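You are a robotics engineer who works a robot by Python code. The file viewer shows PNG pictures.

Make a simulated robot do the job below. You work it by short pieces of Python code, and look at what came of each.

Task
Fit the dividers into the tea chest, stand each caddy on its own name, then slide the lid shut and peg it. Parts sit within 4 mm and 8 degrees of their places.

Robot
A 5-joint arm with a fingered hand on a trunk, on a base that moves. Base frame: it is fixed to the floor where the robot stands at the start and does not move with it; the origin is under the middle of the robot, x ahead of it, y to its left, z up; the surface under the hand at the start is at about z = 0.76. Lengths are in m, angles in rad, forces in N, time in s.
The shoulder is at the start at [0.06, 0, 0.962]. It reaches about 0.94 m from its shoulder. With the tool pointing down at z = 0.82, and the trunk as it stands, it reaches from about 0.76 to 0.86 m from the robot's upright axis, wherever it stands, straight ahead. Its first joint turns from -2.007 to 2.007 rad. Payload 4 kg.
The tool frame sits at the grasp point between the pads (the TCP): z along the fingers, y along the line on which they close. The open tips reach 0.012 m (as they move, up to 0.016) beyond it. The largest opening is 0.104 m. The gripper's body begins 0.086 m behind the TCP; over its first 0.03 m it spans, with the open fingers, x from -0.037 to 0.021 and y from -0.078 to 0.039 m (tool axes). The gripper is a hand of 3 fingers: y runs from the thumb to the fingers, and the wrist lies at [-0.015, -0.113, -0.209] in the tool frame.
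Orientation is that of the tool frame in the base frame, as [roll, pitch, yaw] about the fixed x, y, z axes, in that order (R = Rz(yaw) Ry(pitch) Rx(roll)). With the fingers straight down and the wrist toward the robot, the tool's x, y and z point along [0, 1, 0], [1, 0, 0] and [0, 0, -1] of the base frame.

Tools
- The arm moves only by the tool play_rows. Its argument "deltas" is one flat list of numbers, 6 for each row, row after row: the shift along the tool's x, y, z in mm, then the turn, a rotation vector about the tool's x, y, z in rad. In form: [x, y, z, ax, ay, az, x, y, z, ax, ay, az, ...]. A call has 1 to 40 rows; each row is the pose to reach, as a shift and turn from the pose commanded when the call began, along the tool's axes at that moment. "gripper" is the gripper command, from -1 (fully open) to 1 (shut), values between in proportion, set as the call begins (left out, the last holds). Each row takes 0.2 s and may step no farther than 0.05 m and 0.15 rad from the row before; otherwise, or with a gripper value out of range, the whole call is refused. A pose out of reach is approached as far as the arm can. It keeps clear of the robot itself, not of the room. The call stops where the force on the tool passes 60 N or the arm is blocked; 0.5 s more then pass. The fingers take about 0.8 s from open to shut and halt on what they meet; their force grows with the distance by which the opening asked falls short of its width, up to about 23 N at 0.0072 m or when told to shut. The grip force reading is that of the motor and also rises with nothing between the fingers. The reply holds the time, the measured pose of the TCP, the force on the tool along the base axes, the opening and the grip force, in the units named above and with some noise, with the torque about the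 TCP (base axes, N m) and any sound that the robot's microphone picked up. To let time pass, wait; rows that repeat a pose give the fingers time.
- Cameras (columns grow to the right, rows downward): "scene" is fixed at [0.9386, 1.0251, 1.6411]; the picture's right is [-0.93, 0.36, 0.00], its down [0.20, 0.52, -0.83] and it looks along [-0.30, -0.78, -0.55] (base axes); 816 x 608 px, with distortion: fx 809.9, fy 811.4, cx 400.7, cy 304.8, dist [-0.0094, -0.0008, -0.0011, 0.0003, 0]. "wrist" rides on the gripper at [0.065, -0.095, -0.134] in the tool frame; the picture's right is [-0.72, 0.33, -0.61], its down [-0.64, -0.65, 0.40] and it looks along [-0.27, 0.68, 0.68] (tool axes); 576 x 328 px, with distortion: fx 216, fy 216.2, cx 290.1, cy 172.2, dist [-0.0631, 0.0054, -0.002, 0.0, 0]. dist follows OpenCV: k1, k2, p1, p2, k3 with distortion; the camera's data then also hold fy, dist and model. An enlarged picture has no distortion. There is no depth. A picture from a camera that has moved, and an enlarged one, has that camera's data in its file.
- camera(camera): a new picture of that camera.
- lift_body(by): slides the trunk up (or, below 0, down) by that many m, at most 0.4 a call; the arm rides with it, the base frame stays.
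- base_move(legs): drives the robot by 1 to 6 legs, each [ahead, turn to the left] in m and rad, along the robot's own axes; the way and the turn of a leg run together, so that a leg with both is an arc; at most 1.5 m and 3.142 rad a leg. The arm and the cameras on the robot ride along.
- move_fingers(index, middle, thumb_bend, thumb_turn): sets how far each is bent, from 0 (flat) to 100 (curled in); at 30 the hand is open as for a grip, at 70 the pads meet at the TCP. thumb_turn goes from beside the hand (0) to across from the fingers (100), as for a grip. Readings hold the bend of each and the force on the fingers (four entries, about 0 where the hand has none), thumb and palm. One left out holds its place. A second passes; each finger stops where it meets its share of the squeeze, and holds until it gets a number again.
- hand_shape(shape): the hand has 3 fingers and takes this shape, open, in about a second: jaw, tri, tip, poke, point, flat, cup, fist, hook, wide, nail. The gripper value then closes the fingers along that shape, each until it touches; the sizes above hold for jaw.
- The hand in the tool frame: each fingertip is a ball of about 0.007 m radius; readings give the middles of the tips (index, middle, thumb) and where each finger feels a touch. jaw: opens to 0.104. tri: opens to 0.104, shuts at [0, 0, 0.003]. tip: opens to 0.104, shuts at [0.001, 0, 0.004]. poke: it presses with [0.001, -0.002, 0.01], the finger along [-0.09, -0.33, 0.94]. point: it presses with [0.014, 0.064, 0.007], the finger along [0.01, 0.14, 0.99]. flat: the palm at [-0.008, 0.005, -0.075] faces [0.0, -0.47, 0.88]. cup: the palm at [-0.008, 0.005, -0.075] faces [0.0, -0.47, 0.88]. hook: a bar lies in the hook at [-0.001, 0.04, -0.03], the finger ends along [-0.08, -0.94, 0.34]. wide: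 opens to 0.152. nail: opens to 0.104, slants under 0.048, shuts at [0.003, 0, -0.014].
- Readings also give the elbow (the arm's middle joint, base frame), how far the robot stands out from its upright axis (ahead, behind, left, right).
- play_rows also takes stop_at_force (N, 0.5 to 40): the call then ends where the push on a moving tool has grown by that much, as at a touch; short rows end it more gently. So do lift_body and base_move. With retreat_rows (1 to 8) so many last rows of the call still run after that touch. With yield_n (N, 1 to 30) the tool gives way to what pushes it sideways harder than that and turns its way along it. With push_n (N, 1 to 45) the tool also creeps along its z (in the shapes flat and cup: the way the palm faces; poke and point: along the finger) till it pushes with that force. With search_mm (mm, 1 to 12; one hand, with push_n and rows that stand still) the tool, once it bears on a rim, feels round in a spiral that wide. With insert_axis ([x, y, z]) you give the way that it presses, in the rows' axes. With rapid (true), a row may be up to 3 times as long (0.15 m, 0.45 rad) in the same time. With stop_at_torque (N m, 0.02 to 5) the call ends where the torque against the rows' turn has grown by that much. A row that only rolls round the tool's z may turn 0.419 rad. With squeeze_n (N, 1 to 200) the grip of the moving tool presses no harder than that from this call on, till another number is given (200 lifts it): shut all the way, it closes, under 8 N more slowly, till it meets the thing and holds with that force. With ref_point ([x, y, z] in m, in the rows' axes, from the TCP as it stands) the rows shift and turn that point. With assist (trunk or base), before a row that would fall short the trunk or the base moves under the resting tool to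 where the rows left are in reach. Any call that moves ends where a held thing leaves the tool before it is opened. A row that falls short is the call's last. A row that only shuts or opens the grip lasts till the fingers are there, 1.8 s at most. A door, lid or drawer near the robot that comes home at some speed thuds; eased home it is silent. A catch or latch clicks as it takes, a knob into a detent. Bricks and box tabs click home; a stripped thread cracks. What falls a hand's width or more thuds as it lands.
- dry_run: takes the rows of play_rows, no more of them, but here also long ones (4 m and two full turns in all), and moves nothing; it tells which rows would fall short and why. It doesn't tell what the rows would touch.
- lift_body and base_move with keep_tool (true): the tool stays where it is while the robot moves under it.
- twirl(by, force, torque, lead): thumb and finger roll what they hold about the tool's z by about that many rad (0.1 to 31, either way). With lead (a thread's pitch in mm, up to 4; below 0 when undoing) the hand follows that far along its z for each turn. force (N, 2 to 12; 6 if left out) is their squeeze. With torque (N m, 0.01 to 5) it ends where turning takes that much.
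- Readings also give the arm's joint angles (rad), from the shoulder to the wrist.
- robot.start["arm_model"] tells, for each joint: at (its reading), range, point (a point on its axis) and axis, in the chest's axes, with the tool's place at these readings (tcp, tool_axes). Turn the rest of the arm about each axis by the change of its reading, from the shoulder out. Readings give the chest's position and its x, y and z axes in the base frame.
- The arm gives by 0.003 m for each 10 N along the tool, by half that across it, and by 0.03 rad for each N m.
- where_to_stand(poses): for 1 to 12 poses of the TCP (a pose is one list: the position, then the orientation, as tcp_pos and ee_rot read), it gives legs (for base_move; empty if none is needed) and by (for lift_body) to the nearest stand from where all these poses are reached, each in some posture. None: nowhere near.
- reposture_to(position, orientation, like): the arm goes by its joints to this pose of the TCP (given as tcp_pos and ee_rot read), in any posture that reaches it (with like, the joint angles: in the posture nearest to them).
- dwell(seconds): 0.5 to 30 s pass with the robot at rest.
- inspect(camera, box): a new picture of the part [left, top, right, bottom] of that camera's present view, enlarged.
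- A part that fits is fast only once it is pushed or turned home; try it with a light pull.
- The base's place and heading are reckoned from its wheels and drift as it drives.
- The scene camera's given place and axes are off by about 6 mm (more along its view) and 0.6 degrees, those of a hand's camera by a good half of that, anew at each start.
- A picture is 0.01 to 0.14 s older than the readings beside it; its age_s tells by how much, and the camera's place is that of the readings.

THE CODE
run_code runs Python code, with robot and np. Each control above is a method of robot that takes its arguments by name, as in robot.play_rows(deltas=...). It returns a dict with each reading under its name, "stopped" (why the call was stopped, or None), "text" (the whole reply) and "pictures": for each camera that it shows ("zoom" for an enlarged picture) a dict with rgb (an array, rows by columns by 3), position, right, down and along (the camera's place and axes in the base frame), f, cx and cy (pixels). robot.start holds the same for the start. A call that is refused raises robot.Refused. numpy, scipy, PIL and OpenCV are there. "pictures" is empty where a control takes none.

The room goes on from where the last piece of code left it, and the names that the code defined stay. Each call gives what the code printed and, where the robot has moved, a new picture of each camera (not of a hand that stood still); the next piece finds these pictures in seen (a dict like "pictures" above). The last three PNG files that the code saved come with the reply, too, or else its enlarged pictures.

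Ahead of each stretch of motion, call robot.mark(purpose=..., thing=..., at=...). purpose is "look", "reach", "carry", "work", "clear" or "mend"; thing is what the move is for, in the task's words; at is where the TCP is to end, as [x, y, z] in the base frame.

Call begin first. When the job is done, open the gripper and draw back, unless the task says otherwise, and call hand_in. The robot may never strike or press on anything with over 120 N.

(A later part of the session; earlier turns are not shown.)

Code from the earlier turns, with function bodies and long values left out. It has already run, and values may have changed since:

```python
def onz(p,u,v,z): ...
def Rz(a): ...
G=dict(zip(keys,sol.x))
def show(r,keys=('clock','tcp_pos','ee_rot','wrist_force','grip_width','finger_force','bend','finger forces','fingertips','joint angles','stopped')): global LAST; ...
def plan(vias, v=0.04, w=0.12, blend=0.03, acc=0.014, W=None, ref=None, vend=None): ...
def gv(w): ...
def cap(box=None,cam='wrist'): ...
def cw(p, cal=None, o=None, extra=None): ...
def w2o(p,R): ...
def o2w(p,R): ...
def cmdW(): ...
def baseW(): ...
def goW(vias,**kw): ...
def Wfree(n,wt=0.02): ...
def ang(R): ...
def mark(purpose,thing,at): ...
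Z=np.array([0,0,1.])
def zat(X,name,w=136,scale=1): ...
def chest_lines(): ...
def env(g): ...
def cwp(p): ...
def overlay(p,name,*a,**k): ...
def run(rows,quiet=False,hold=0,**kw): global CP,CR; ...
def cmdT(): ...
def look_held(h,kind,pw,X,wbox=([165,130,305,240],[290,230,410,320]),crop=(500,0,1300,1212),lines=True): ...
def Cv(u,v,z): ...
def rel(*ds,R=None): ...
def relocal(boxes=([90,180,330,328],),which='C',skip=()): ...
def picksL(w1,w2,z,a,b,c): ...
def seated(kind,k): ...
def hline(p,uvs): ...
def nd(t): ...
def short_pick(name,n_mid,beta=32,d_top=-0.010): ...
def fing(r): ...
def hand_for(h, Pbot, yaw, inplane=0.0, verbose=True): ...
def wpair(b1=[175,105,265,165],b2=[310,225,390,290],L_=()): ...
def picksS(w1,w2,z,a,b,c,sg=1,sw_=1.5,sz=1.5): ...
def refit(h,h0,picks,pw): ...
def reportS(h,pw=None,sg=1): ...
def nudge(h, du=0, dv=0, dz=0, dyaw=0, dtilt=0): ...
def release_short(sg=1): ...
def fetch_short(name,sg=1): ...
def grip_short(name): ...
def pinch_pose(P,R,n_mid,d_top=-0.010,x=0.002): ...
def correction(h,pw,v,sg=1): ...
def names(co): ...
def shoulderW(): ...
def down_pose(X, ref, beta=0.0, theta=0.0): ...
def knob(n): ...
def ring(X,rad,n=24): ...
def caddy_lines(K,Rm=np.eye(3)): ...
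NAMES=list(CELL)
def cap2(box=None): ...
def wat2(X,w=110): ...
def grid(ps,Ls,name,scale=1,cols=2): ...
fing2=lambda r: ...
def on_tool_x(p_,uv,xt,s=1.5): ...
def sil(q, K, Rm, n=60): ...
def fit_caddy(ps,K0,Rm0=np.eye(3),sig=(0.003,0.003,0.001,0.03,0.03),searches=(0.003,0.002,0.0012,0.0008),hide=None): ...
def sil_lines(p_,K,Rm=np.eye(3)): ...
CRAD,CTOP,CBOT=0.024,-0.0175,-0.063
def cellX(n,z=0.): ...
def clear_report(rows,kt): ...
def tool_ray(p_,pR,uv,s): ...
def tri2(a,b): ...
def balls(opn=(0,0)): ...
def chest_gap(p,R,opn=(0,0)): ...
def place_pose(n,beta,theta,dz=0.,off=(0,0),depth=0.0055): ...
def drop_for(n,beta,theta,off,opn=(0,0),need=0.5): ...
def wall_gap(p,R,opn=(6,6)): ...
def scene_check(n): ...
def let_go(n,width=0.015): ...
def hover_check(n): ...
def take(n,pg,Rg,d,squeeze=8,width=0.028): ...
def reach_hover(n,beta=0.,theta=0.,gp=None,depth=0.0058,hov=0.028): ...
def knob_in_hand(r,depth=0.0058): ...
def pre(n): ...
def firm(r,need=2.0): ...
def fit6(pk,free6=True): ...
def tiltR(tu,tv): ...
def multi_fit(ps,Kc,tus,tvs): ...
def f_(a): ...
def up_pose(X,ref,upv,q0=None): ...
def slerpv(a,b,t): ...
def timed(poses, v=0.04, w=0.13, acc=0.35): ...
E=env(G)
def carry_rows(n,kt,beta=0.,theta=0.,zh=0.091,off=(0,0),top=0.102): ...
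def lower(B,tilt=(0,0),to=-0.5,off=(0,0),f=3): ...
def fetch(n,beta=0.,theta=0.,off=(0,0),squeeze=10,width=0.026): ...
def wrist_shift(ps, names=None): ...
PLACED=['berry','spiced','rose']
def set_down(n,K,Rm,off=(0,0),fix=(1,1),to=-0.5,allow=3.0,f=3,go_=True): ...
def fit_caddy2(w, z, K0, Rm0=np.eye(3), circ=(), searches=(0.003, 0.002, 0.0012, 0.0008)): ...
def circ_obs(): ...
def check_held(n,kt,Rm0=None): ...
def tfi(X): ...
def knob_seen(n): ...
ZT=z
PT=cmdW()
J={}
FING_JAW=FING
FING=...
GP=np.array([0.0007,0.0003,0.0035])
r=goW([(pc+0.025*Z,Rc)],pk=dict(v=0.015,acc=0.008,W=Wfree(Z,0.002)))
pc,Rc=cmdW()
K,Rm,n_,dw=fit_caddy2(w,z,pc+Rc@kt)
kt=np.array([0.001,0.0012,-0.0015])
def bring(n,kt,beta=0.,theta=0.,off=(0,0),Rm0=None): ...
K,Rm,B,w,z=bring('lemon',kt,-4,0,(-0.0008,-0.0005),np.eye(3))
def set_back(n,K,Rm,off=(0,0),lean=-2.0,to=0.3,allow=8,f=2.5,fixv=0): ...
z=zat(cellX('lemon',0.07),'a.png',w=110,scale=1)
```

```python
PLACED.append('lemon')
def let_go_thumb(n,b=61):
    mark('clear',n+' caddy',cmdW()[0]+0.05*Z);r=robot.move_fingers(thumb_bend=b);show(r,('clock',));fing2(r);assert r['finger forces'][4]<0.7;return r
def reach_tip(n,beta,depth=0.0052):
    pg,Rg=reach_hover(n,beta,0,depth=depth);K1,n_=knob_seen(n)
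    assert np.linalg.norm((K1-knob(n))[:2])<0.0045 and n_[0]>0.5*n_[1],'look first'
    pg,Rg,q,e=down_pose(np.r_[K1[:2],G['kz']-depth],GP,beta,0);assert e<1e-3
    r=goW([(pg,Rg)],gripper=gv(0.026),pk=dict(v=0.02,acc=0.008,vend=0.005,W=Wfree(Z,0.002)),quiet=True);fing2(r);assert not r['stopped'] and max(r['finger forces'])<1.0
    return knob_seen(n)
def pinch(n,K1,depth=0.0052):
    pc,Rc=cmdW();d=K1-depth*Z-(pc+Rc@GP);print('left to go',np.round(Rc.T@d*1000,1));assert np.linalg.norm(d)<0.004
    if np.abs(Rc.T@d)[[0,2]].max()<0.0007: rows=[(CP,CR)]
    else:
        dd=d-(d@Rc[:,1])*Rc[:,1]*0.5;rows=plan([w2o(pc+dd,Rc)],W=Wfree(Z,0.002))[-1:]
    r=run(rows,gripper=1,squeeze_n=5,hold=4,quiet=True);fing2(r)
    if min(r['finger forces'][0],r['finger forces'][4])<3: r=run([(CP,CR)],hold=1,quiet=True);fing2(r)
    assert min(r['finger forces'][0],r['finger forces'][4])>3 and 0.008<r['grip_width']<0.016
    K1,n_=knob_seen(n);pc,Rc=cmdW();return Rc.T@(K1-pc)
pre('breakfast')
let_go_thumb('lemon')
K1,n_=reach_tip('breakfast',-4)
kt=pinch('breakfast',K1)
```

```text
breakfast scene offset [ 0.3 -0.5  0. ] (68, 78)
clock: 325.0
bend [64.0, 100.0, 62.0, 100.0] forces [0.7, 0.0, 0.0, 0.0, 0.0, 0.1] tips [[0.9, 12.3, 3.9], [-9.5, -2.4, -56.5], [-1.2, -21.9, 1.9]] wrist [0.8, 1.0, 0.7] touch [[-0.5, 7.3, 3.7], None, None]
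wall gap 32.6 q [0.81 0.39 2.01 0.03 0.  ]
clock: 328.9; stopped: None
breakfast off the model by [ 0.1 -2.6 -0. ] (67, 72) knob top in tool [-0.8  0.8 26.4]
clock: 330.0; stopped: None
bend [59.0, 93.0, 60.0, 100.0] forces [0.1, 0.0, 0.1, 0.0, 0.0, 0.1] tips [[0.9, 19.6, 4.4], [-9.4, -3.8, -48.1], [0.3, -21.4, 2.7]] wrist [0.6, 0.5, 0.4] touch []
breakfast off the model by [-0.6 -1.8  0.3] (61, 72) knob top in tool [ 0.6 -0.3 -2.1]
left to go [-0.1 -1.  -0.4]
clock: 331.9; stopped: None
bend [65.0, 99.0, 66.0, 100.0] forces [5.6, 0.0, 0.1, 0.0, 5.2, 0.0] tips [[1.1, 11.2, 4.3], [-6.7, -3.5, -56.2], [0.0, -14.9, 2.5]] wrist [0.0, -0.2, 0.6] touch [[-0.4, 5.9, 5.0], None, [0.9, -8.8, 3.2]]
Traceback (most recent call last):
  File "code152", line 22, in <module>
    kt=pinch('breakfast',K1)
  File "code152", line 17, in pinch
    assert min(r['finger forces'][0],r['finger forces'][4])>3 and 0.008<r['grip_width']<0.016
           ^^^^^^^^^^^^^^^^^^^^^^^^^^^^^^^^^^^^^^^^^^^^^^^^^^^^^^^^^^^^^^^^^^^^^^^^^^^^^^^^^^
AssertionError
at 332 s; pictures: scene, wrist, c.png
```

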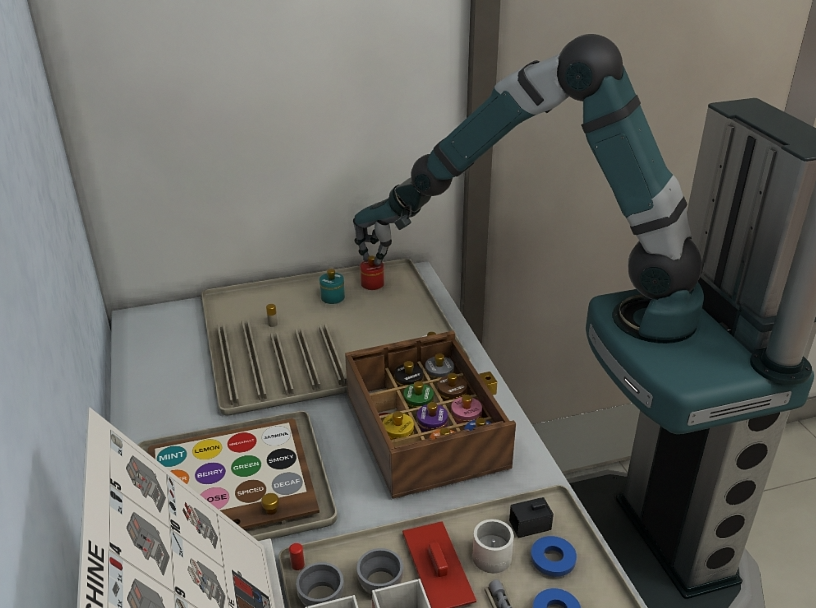

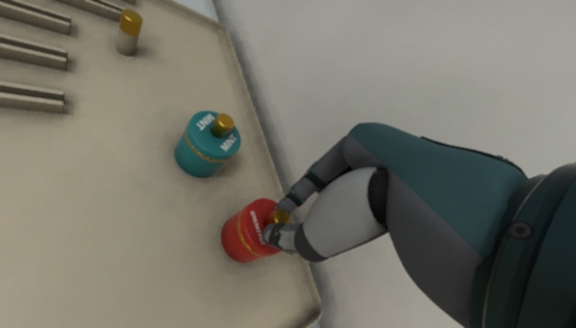

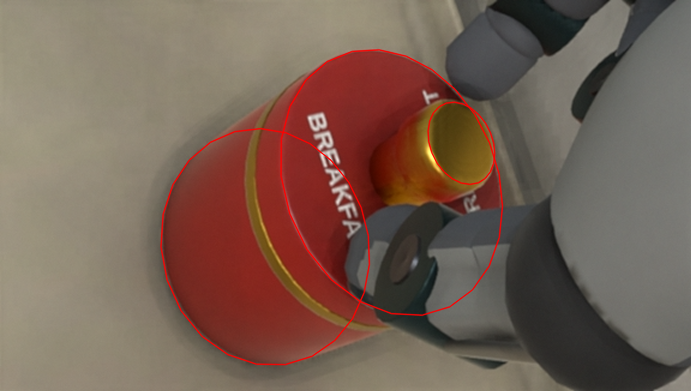

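```python
print(LAST['grip_width'],LAST['finger_force'])
K1,n_=knob_seen('breakfast');pc,Rc=cmdW();kt=Rc.T@(K1-pc)
z=zat(knob('breakfast')+0.02*Z,'a.png',w=80,scale=1)
```

```text
0.0074 5.0
breakfast off the model by [-0.9 -1.6 -0.1] (60, 71) knob top in tool [ 0.5 -0.7 -1.7]
at 332 s; pictures: c.png, a.png
```

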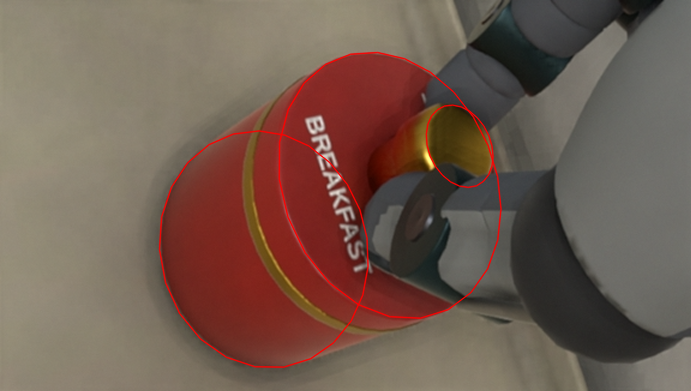

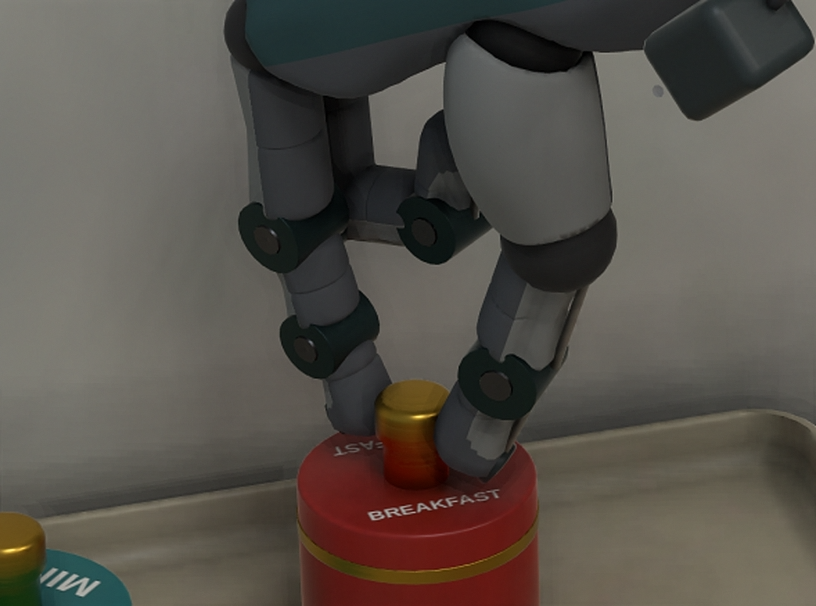

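```python
def pinch(n,K1,depth=0.0052):
    pc,Rc=cmdW();d=K1-depth*Z-(pc+Rc@GP);print('left to go',np.round(Rc.T@d*1000,1));assert np.linalg.norm(d)<0.004
    if np.abs(Rc.T@d)[[0,2]].max()<0.0007: rows=[(CP,CR)];hd=0
    else:
        dd=d-(d@Rc[:,1])*Rc[:,1]*0.5;rows=plan([w2o(pc+dd,Rc)],W=Wfree(Z,0.002))[-1:];hd=4
    r=run(rows,gripper=1,squeeze_n=5,hold=hd,quiet=True);fing2(r)
    for _ in range(2):
        if min(r['finger forces'][0],r['finger forces'][4])<3: r=run([(CP,CR)],hold=1,quiet=True);fing2(r)
    tp=np.array(r['fingertips']);assert min(r['finger forces'][0],r['finger forces'][4])>3 and 0.023<tp[0,1]-tp[2,1]<0.030
    K1,n_=knob_seen(n);pc,Rc=cmdW();return Rc.T@(K1-pc)
K,Rm,B,w,z=bring('breakfast',kt,-4,0,(-0.0003,-0.0005),np.eye(3))
```

```text
clock: 335.8; stopped: None
bend [65.0, 99.0, 66.0, 100.0] forces [5.2, 0.0, 0.1, 0.1, 5.2, 0.1] tips [[1.1, 11.2, 4.3], [-7.9, -2.9, -57.3], [0.0, -14.9, 2.5]] wrist [-0.4, -0.2, -0.3] touch [[0.3, 6.2, 5.1], None, [0.3, -9.3, 4.3]]
   mint [ 0.8 -0.3];   breakfast [ 0.8 -0. ];   jasmine [ 1.  -0.3];
bottom over the cell (u,v,z) [-1.2 -0.9 91.3] tilt of the top (u,v) [-0.4  0.2] inliers (122, 139) hand off by [-1.3  0.2  1.2] knob in hand [ 0.1 -0.8 -0.8]
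at 336 s; pictures: scene, wrist, b.png, a.png
```

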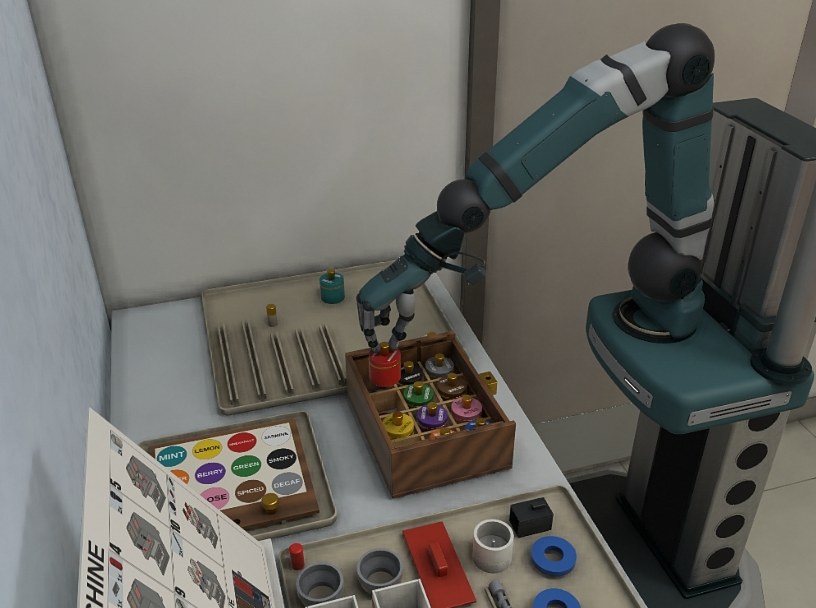

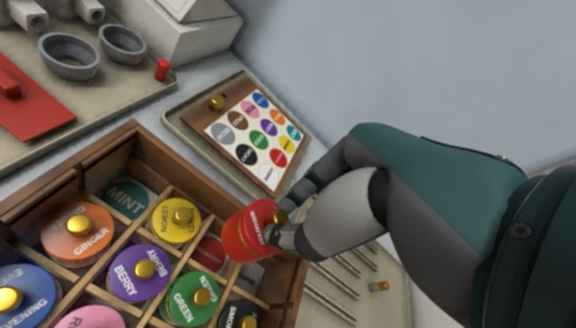

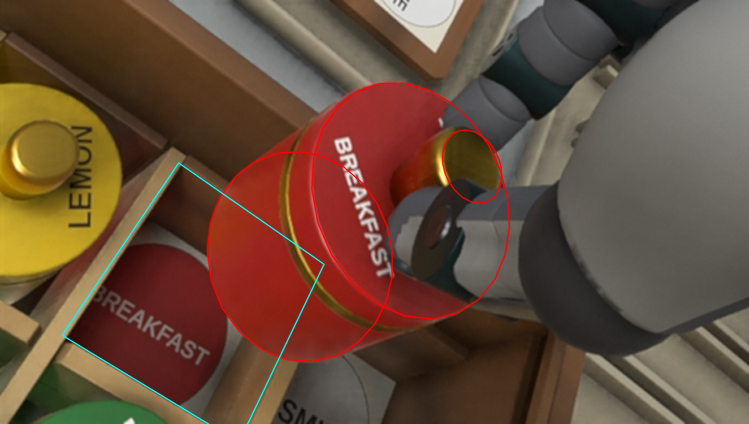

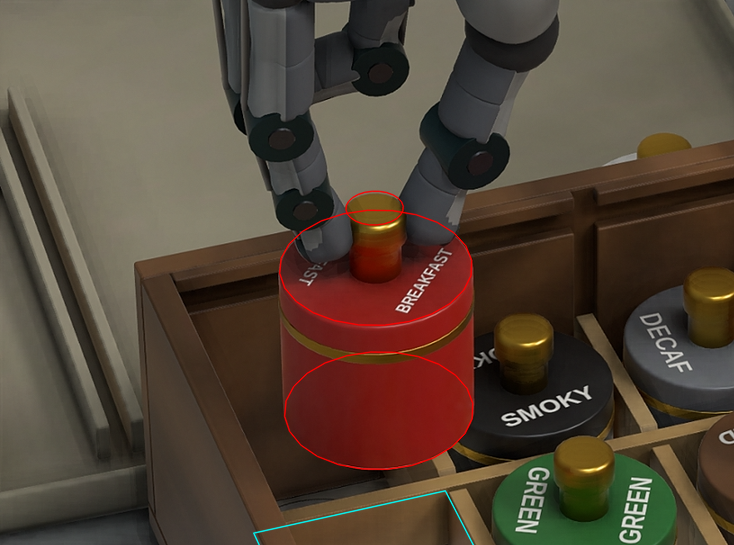

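```python
set_back('breakfast',K,Rm,off=(-0.3,-0.6),lean=-2.2,allow=4);PLACED.append('breakfast')
pre('mint')
let_go_thumb('breakfast',62)
K1,n_=reach_tip('mint',-4)
kt=pinch('mint',K1)
K,Rm,B,w,z=bring('mint',kt,-4,0,(-0.0003,-0.0005),np.eye(3))
```

```text
least gaps [ -1.1  99.1 126.6  61.6] [-3.6 -5.8  0. ]
clock: 340.0; wrist_force: [1.2, -1.1, 1.8]; grip_width: 0.0073; finger_force: 5.1; stopped: None
   at [0.6268 0.1019 0.8343] [-3.5159 -5.6489  0.    ]
bend [65.0, 99.0, 66.0, 100.0] forces [5.8, 0.0, 0.0, 0.0, 5.2, 0.1] tips [[1.1, 11.2, 4.3], [-7.9, -2.9, -57.3], [0.0, -14.9, 2.5]] wrist [1.2, -1.1, 1.8] touch [[0.3, 6.6, 5.8], None, [-0.1, -9.2, 3.3]]
left above the floor 0.3
mint scene offset [ 0.  -0.6  0.1] (74, 82)
clock: 341.3
bend [63.0, 99.0, 60.0, 100.0] forces [0.0, 0.0, 0.0, 0.0, 0.0, 0.0] tips [[0.7, 12.0, 5.8], [-7.9, -2.9, -57.3], [-0.8, -20.0, 3.5]] wrist [-0.4, -0.4, 0.4] touch []
wall gap 61.0 q [ 0.67  0.5   1.82  0.11 -0.  ]
clock: 344.7; stopped: None
mint off the model by [ 0.  -2.4  1.7] (67, 76) knob top in tool [-1.   0.5 24.7]
clock: 345.9; stopped: None
bend [59.0, 93.0, 60.0, 100.0] forces [0.1, 0.0, 0.0, 0.0, 0.1, 0.0] tips [[-0.1, 20.4, 4.2], [-9.2, -3.8, -47.0], [0.7, -20.8, 3.0]] wrist [0.2, -0.1, -0.1] touch []
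mint off the model by [ 0.8 -1.7  0.9] (59, 68) knob top in tool [ 1.7  0.8 -2.5]
left to go [ 1.   0.1 -0.9]
clock: 347.4; stopped: None
bend [65.0, 96.0, 65.0, 100.0] forces [5.8, 0.0, 0.0, 0.1, 5.2, 0.0] tips [[1.1, 10.7, 5.1], [-8.5, -3.1, -52.7], [-0.3, -15.2, 3.0]] wrist [-0.3, 0.4, 0.2] touch [[0.1, 5.6, 4.9], None, [-0.1, -8.7, 3.8]]
mint off the model by [-0.6 -1.4  0.2] (60, 68) knob top in tool [-0.  -0.5 -1.1]
clock: 351.7; stopped: None
bend [66.0, 99.0, 65.0, 100.0] forces [4.9, 0.0, 0.1, 0.1, 5.0, 0.1] tips [[1.1, 9.6, 4.9], [-8.5, -2.7, -57.8], [-0.3, -15.2, 3.0]] wrist [0.1, 0.1, -0.8] touch [[1.1, 6.1, 5.5], None, [0.0, -8.8, 4.1]]
   mint [-0.9  1.4];
bottom over the cell (u,v,z) [-0.8 -1.6 92.3] tilt of the top (u,v) [-0.2 -0.4] inliers (117, 131) hand off by [ 0.4 -1.1  1.2] knob in hand [-0.2 -1.6 -1.3]
at 352 s; pictures: scene, wrist, c.png, b.png, a.png
```

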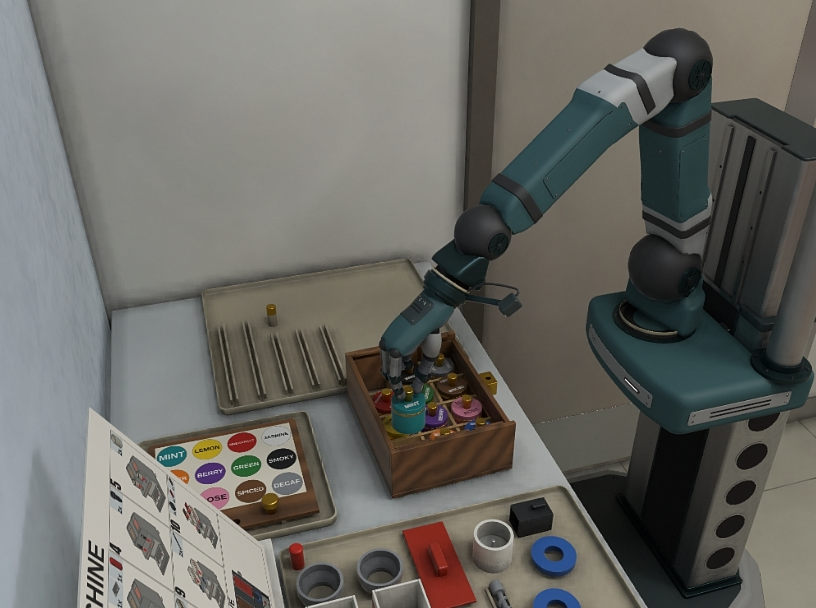

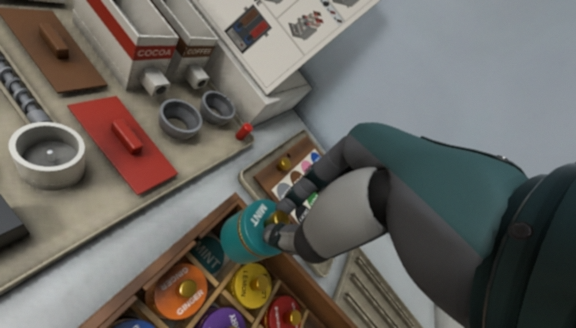

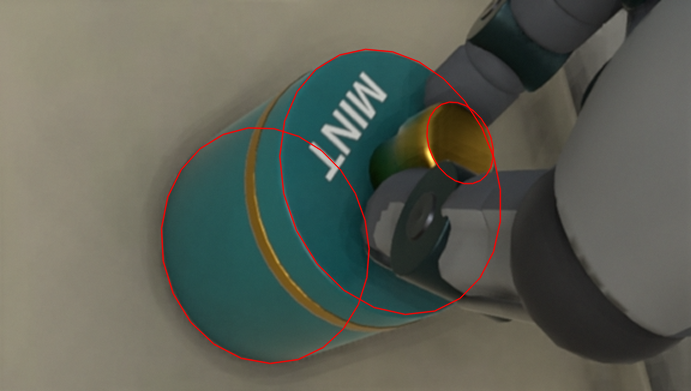

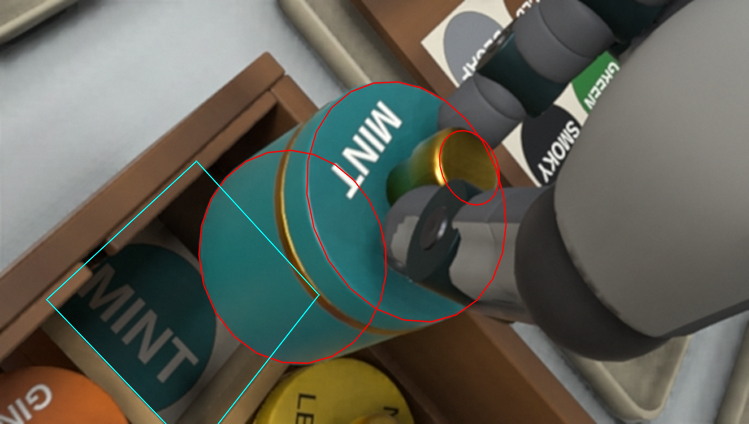

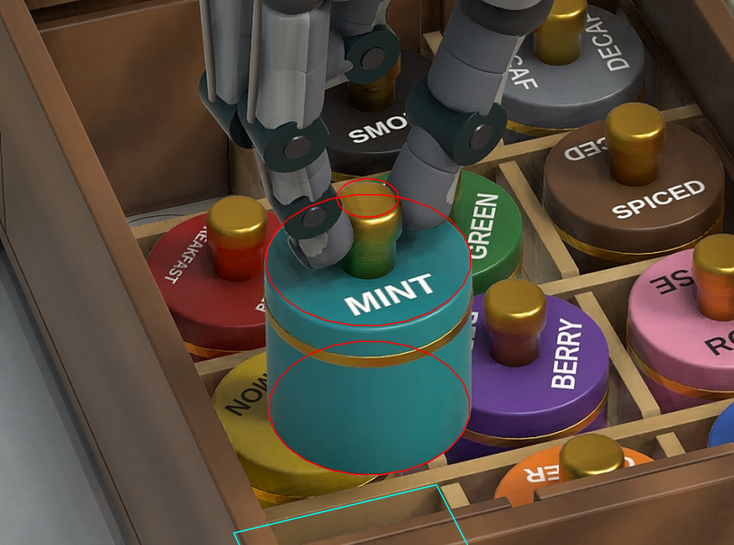

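```python
set_back('mint',K,Rm,off=(-0.4,-1.0),lean=-2.2,allow=4);PLACED.append('mint')
let_go_thumb('mint',62)
for b in (0,-1,-2,-3,-4):
    p_,R_,q,e=down_pose(knob('jasmine')-0.0052*Z,GP,b,0);print(b,round(q[3],3),round(e,4),np.round(chest_gap(p_,R_,(8,8)),1))
z=zat(knob('jasmine'),'a.png',w=100,scale=1);overlay(z,'a.png',[sil_lines(z,knob('jasmine'))[:48],chest_lines()],scale=1)
```

```text
least gaps [  1.2  98.2   9.5 176.3] [10.3 -5.9 -0.4]
clock: 356.3; wrist_force: [-0.1, 0.3, 0.5]; grip_width: 0.008; finger_force: 5.0; stopped: stopped in row 19: the force on the tool changed by as much as was asked; the commanded pose now lies on the row's line, as far along as the tool got
   at [0.6317 0.2164 0.8351] [10.2924 -5.8781 -0.2292]
    ["stopped in row 19: the force on the tool changed by as much as was asked; the commanded pose now lies on the row's line, as far along as the tool got"]
cmd [0.6382 0.2175 0.8347] [3.0378 0.0071 1.7579] meas [0.6386, 0.2182, 0.8351] [3.039, 0.004, 1.758]
bend [65.0, 99.0, 65.0, 100.0] forces [5.4, 0.1, 0.0, 0.1, 5.4, 0.1] tips [[0.5, 10.9, 5.3], [-8.5, -2.7, -57.8], [0.9, -14.3, 3.5]] wrist [-0.1, 0.3, 0.5] touch [[1.0, 6.4, 4.3], None, [1.0, -9.1, 4.1]]
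left above the floor 1.9
clock: 357.3
bend [64.0, 100.0, 61.0, 100.0] forces [1.0, 0.0, 0.1, 0.0, 0.0, 0.0] tips [[0.5, 10.9, 5.3], [-8.5, -2.7, -57.8], [1.1, -19.5, 3.4]] wrist [0.8, -0.2, 0.7] touch [[1.2, 5.4, 4.9], None, None]
0 2.547 0.0 [120.   14.  244.3  14. ]
-1 2.56 0.0 [120.5  13.9 243.9  13.9]
-2 2.566 0.0096 [120.7  13.9 243.8  13.9]
-3 2.566 0.0268 [120.6  14.  243.8  14. ]
-4 2.566 0.044 [120.5  14.  243.8  14. ]
at 357 s; pictures: scene, wrist, a.png
```

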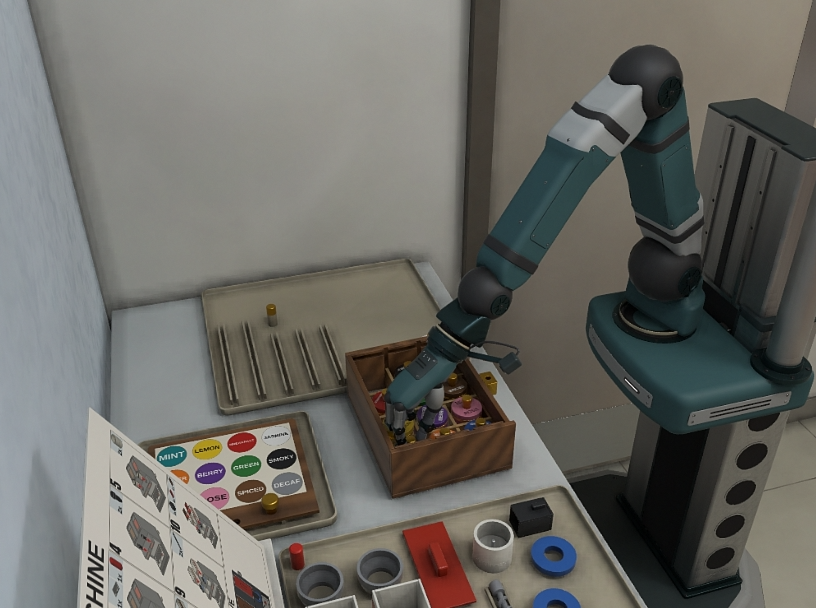

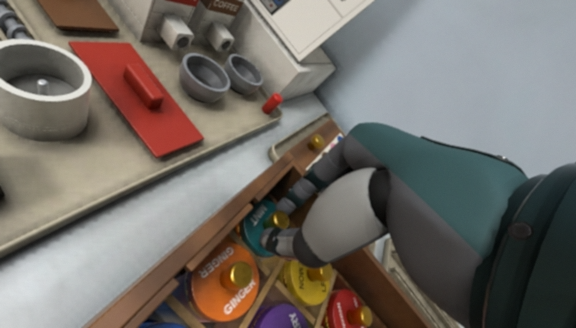

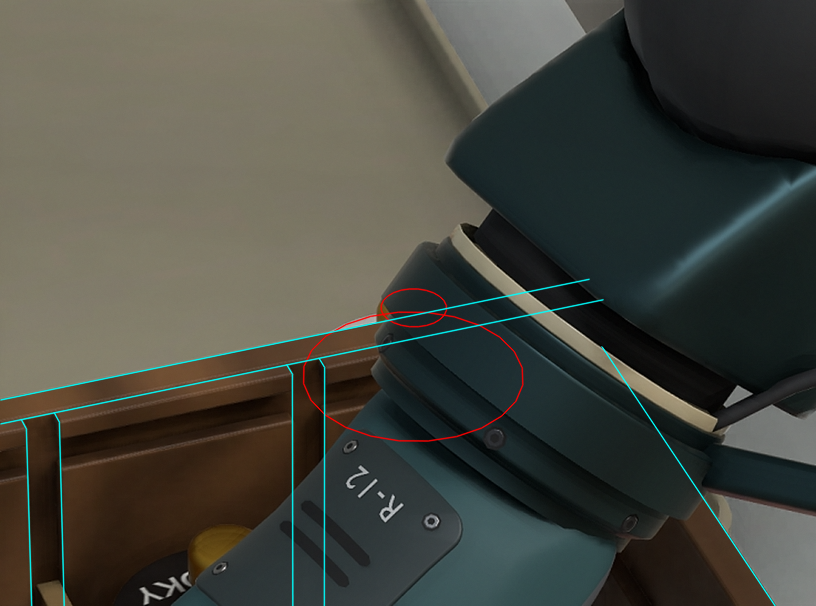

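```python
n='jasmine';pg,Rg=reach_hover(n,-0.7,0,depth=0.0052,hov=0.042);K1,n_=knob_seen(n)
assert np.linalg.norm((K1-knob(n))[:2])<0.0045 and n_[0]>0.4*n_[1],'look first'
pg,Rg,q,e=down_pose(np.r_[K1[:2],G['kz']-0.0052],GP,-0.7,0);print(q,e,chest_gap(pg,Rg,(8,8)));assert e<1e-3
r=goW([(pg,Rg)],gripper=gv(0.026),pk=dict(v=0.02,acc=0.008,vend=0.005,W=Wfree(Z,0.002)),quiet=True);fing2(r);assert not r['stopped'] and max(r['finger forces'])<1.0
K1,n_=knob_seen(n)
kt=pinch(n,K1)
```

```text
wall gap 322.4 q [ 0.33 -0.03  2.56 -0.04  0.  ]
clock: 360.2; stopped: None
jasmine off the model by [ 0.1 -1.1 -0.5] (53, 59) knob top in tool [-0.3  0.4 40.8]
[ 0.3322 -0.0313  0.      2.5541  0.     -0.039  -0.0001] 2.183358875640362e-11 [120.631   15.0229 245.0866  15.015 ]
clock: 361.5; stopped: None
bend [60.0, 93.0, 60.0, 100.0] forces [0.0, 0.0, 0.0, 0.0, 0.1, 0.0] tips [[0.5, 19.8, 3.6], [-9.4, -4.7, -47.1], [-0.7, -20.4, 2.8]] wrist [-1.1, 0.6, -0.1] touch []
jasmine off the model by [-0.2 -1.1 -0.1] (44, 51) knob top in tool [ 0.6  0.1 -1.6]
left to go [-0.1 -0.2  0.1]
clock: 363.0; stopped: None
bend [65.0, 96.0, 65.0, 100.0] forces [3.6, 0.0, 0.0, 0.0, 3.6, 0.1] tips [[0.3, 12.4, 4.1], [-8.9, -3.9, -53.0], [0.6, -13.9, 3.0]] wrist [0.5, 0.5, 0.4] touch [[0.2, 7.6, 3.7], None, [1.3, -8.2, 3.9]]
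jasmine off the model by [-0.3 -0.8 -0.1] (39, 52) knob top in tool [ 0.9 -0.2 -1.6]
at 363 s; pictures: scene, wrist, c.png
```

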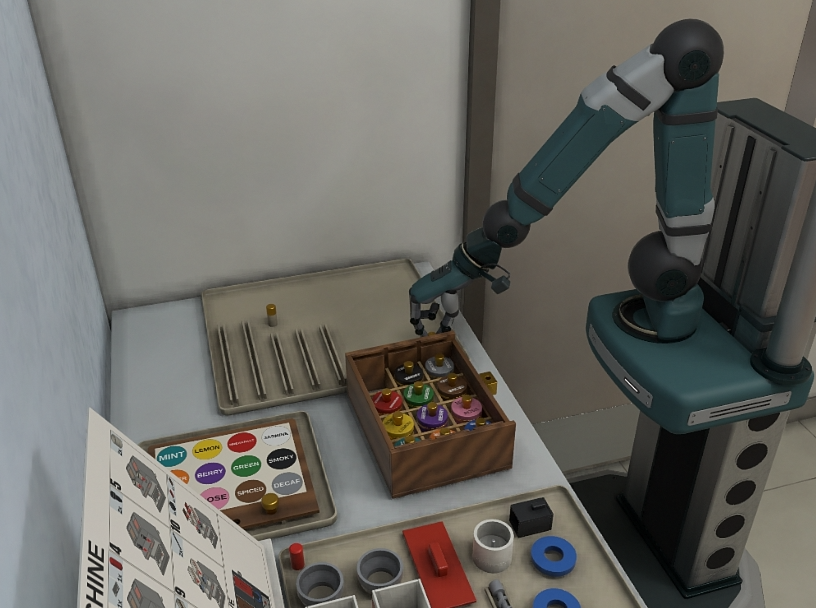

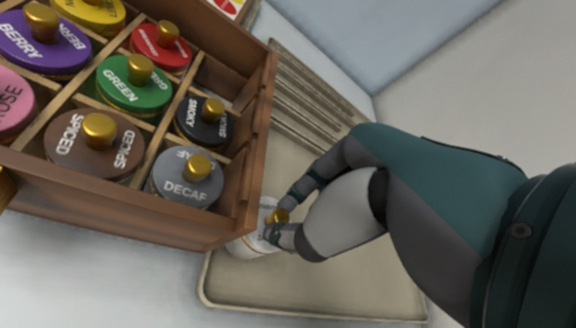

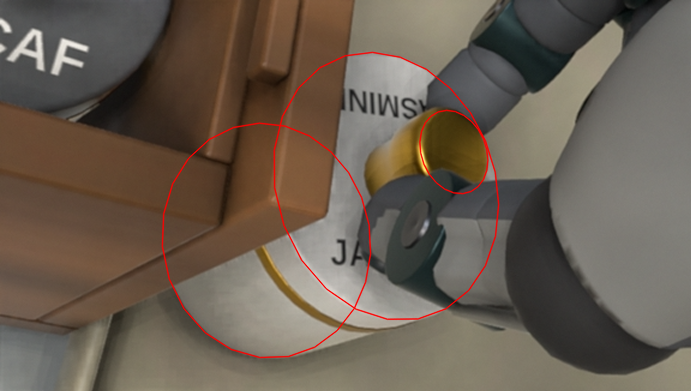

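```python
pc,Rc=cmdW();K0=pc+Rc@kt;Kt=cellX(n,0.091-CBOT)+Cv(0,-0.0002,0);zt=G['zf']+0.110-CBOT;d=(Kt-K0)[:2];d/=np.linalg.norm(d)
vias=[down_pose(X,kt,-0.7,0) for X in (np.r_[K0[:2]-[0,0.002],zt],np.r_[Kt[:2]-0.04*d,zt-0.004],Kt)]
rows=plan([w2o(*v[:2]) for v in vias],W=Wfree(Z,0.002),ref=kt,blend=0.018,vend=0.008,v=0.03,acc=0.010)
def lagged(rows,ref,tau=0.27):
    P=[(lambda p,R:p+R@ref)(*o2w(*r_[:2])) for r_ in [(CP,CR)]+list(rows)];t=np.arange(0,0.2*len(rows)+1,0.02)
    U=np.stack([np.interp(t,0.2*np.arange(len(P)),np.array(P)[:,i]) for i in range(3)],1);y=U[0].copy();out=[]
    for u in U: y=y+(u-y)*0.02/tau;out.append(y)
    return np.array(out)
Bp=(lagged(rows,kt)+CBOT*Z-E['C'](0,0,0))@Rz(G['yaw'])*1000
gap=np.hypot(np.maximum(-123-Bp[:,1]-24,0),np.maximum(Bp[:,2]-81.5,0));print('least gap to the rim',gap.min(),len(rows));assert gap.min()>6
mark('carry','jasmine caddy',down_pose(cellX(n,-CBOT),kt,-0.7,0)[0])
r=run(rows,quiet=True);fing2(r)
K,Rm,B,w,z=check_held(n,kt,np.eye(3))
```

```text
least gap to the rim 9.589469557149812 12
clock: 365.9; stopped: None
bend [65.0, 99.0, 65.0, 100.0] forces [3.3, 0.0, 0.0, 0.1, 3.5, 0.0] tips [[0.3, 12.4, 4.1], [-7.1, -2.9, -57.2], [0.3, -13.8, 3.1]] wrist [-0.1, -0.7, -0.3] touch [[0.0, 7.2, 3.7], None, [-0.1, -7.9, 3.4]]
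   jasmine [-0.1 -0.4];
bottom over the cell (u,v,z) [-0.1  0.3 90.6] tilt of the top (u,v) [ 0.4 -0.2] inliers (116, 128) hand off by [0.1 0.2 0.1] knob in hand [ 0.9  0.2 -1. ]
at 366 s; pictures: scene, wrist, b.png, a.png
```

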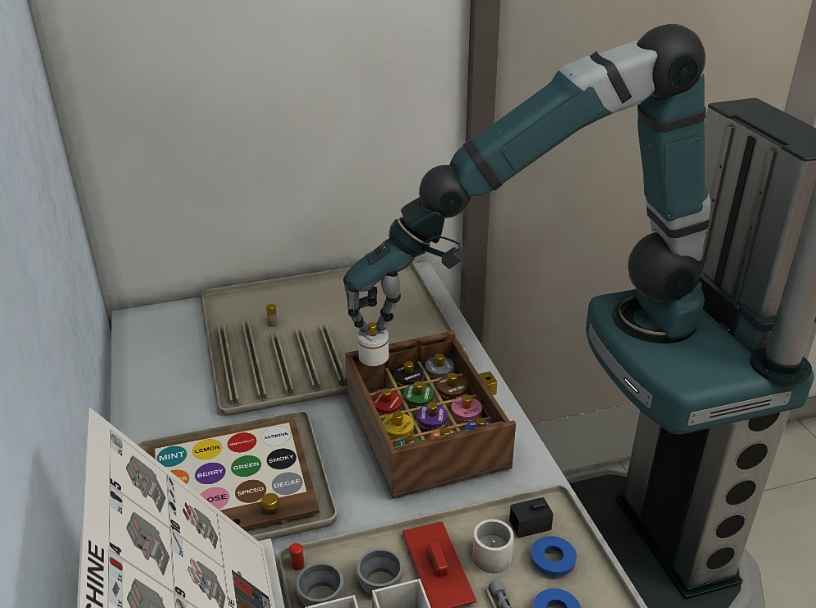

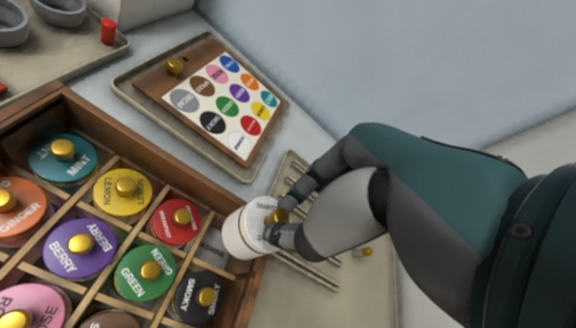

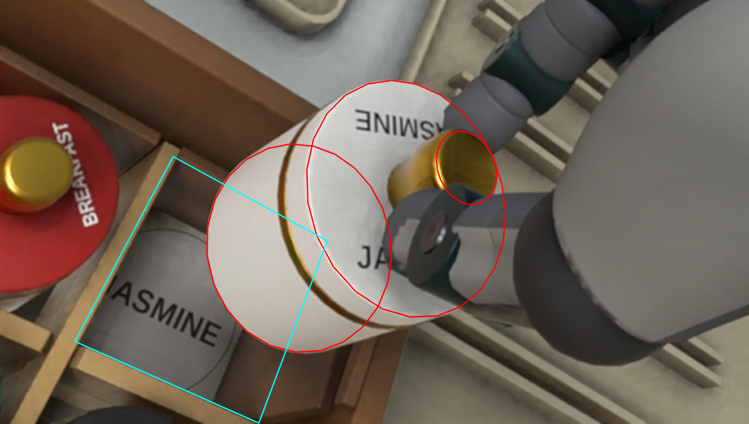

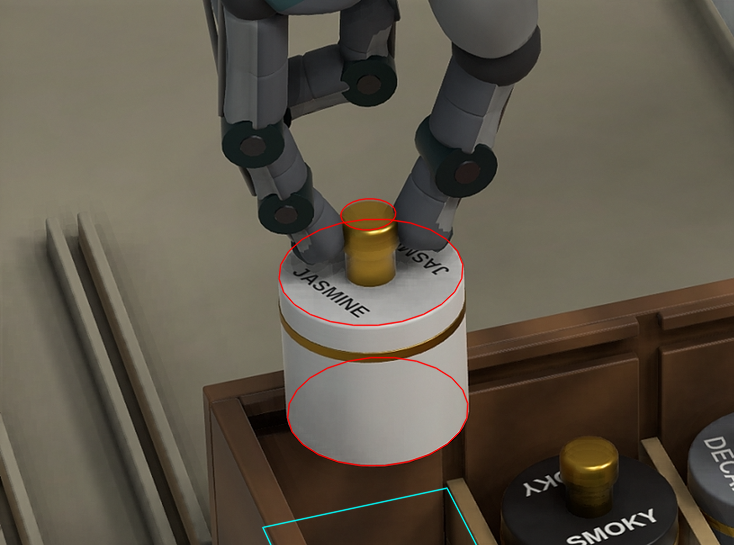

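```python
set_back('jasmine',K,Rm,off=(0.0,-0.3),lean=-2.8,allow=7);PLACED.append('jasmine')
let_go_thumb('jasmine',62)
z=zat(E['C'](0,0,0.06),'a.png',w=180,scale=1);overlay(z,'a.png',[np.concatenate([sil_lines(z,cellX(n,-CBOT))[:24] for n in NAMES]),chest_lines()[-8:]],scale=1.5)
zl=zat(env(G)['L'](-0.02,0,0),'b.png',w=240,scale=1)
def lid_lines(P=None,R=None):
    F,Kk,Bb,t=G['lF'],G['lK'],G['lB'],G['lt'];ls=[]
    c=[(F,-Bb),(Kk,-Bb),(Kk,Bb),(F,Bb)]
    for zz in (0,-t): ls+=[(c[i]+(zz,),c[(i+1)%4]+(zz,)) for i in range(4)]
    L=np.concatenate([np.array(ls),ring([G['ku'],G['kv'],G['kh']],0.0115),ring([G['hu'],G['hv'],0],0.005)])
    if P is None: P,R=np.array([G['lx'],G['ly'],G['lz']]),Rz(G['lyaw'])
    return L@R.T+P
overlay(zl,'b.png',[lid_lines()],scale=1.5)
```

```text
least gaps [  0.8  98.5 181.2   6.4] [-11.   -3.9   0.4]
clock: 370.1; wrist_force: [0.6, 0.5, 1.1]; grip_width: 0.013; finger_force: 5.2; stopped: None
   at [0.6218 0.0445 0.8344] [-10.8497  -3.6436   0.4011]
bend [65.0, 99.0, 65.0, 100.0] forces [4.0, 0.1, 0.1, 0.1, 3.6, 0.1] tips [[0.0, 13.3, 3.6], [-7.1, -2.9, -57.2], [0.3, -13.8, 3.1]] wrist [0.6, 0.5, 1.1] touch [[-0.3, 7.5, 4.6], None, [1.7, -8.4, 3.6]]
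left above the floor 0.3
clock: 371.0
bend [65.0, 99.0, 62.0, 100.0] forces [1.0, 0.1, 0.0, 0.0, 0.1, 0.1] tips [[0.0, 13.3, 3.6], [-7.1, -2.9, -57.2], [-0.3, -18.2, 3.0]] wrist [1.0, -0.4, 0.7] touch [[0.0, 7.7, 5.0], None, None]
at 371 s; pictures: scene, wrist, a.png, b.png
```

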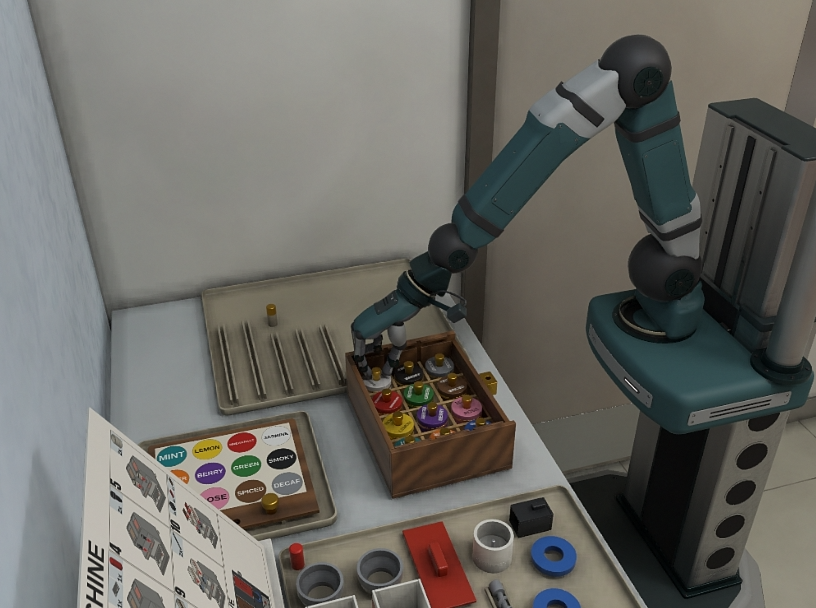

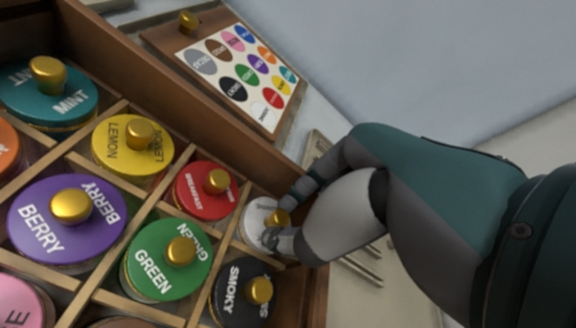

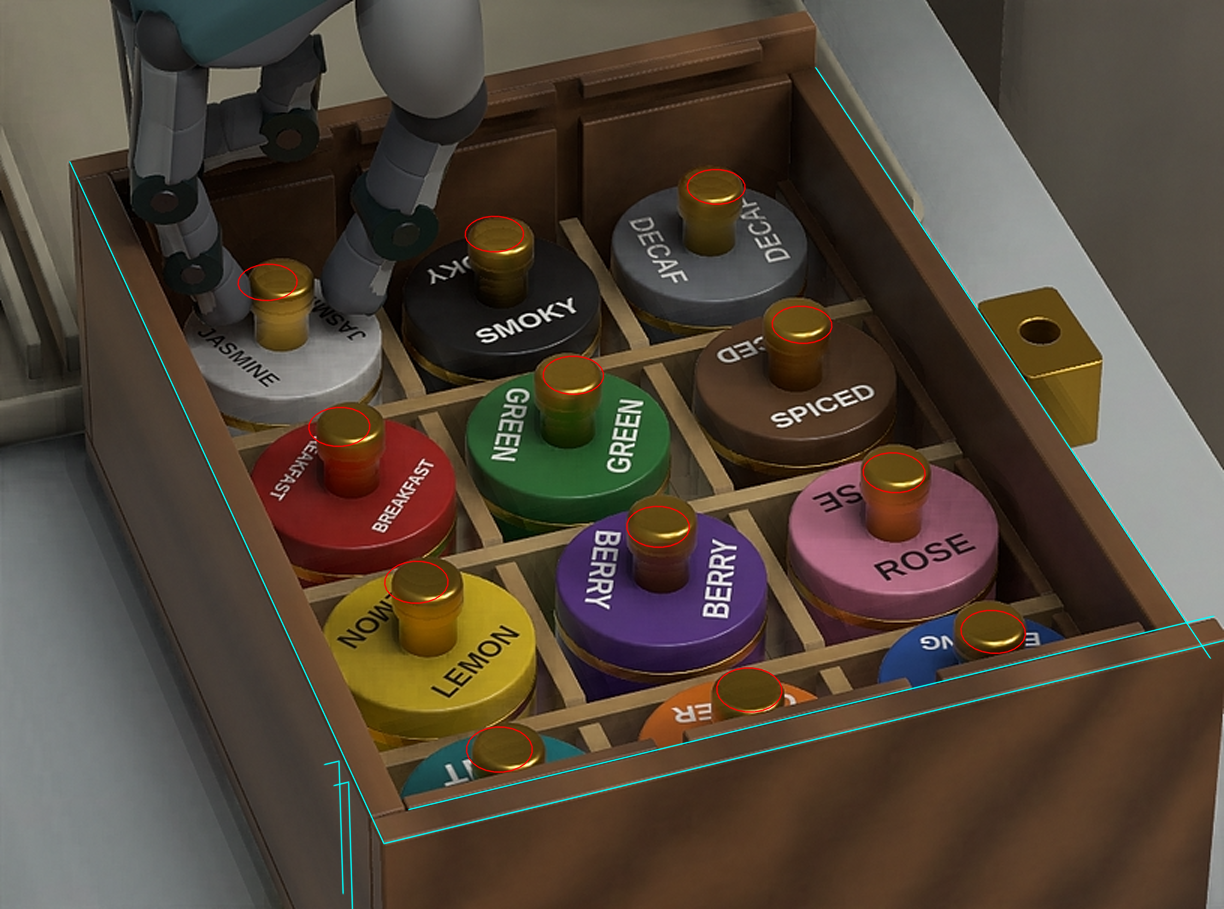

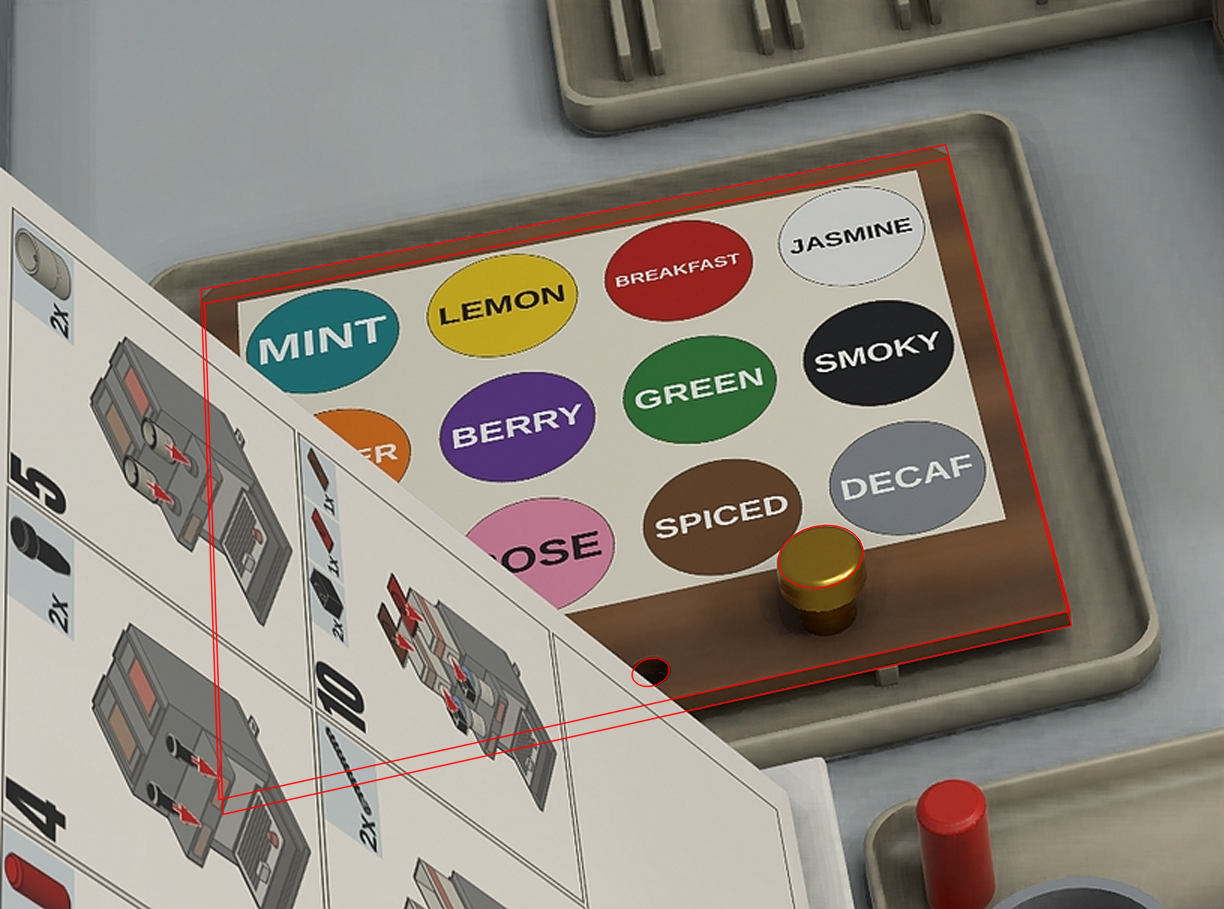

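```python
EL=env(G);Kn=EL['L'](G['ku'],G['kv'],0)
zk=zat(Kn+0.01*Z,'a.png',w=50,scale=1)
prof=[(0.00825,0),(0.00825,0.014),(0.0125,0.014),(0.0125,0.0215),(0.011,0.023)]
overlay(zk,'a.png',[np.concatenate([ring(Kn+h_*Z,r_,36) for r_,h_ in prof])],scale=1.3)
zg=zat(E['C'](-0.08,-0.11,0.072),'b.png',w=50,scale=1)
gl=np.array([(E['C'](-0.1,-G['B'],h_),E['C'](-0.03,-G['B'],h_)) for h_ in (0.0695,0.0753,0.077,0.0815)])
overlay(zg,'b.png',[gl],scale=1.3)
zp=cap(cam='scene');q_=cw(zp)
for uv in [(588,303),(600,297),(648,400),(655,408),(668,412)]:
    print(uv,[np.round(onz(q_,*uv,zz),3) for zz in (0.84,0.86)])
print(baseW(),shoulderW())
zt_=zat(np.array([0.2,0.12,0.85]),'c.png',w=260,scale=1)
```

```text
(588, 303) [array([0.206, 0.009, 0.84 ]), array([0.224, 0.035, 0.86 ])]
(600, 297) [array([0.175, 0.   , 0.84 ]), array([0.195, 0.026, 0.86 ])]
(648, 400) [array([0.266, 0.274, 0.84 ]), array([0.283, 0.293, 0.86 ])]
(655, 408) [array([0.267, 0.294, 0.84 ]), array([0.284, 0.312, 0.86 ])]
(668, 412) [array([0.255, 0.309, 0.84 ]), array([0.272, 0.327, 0.86 ])]
(array([0.0841, 0.1218, 0.9611]), np.float64(-0.0871538590023232)) [0.1439 0.1165 0.9612]
at 371 s; pictures: a.png, b.png, c.png
```

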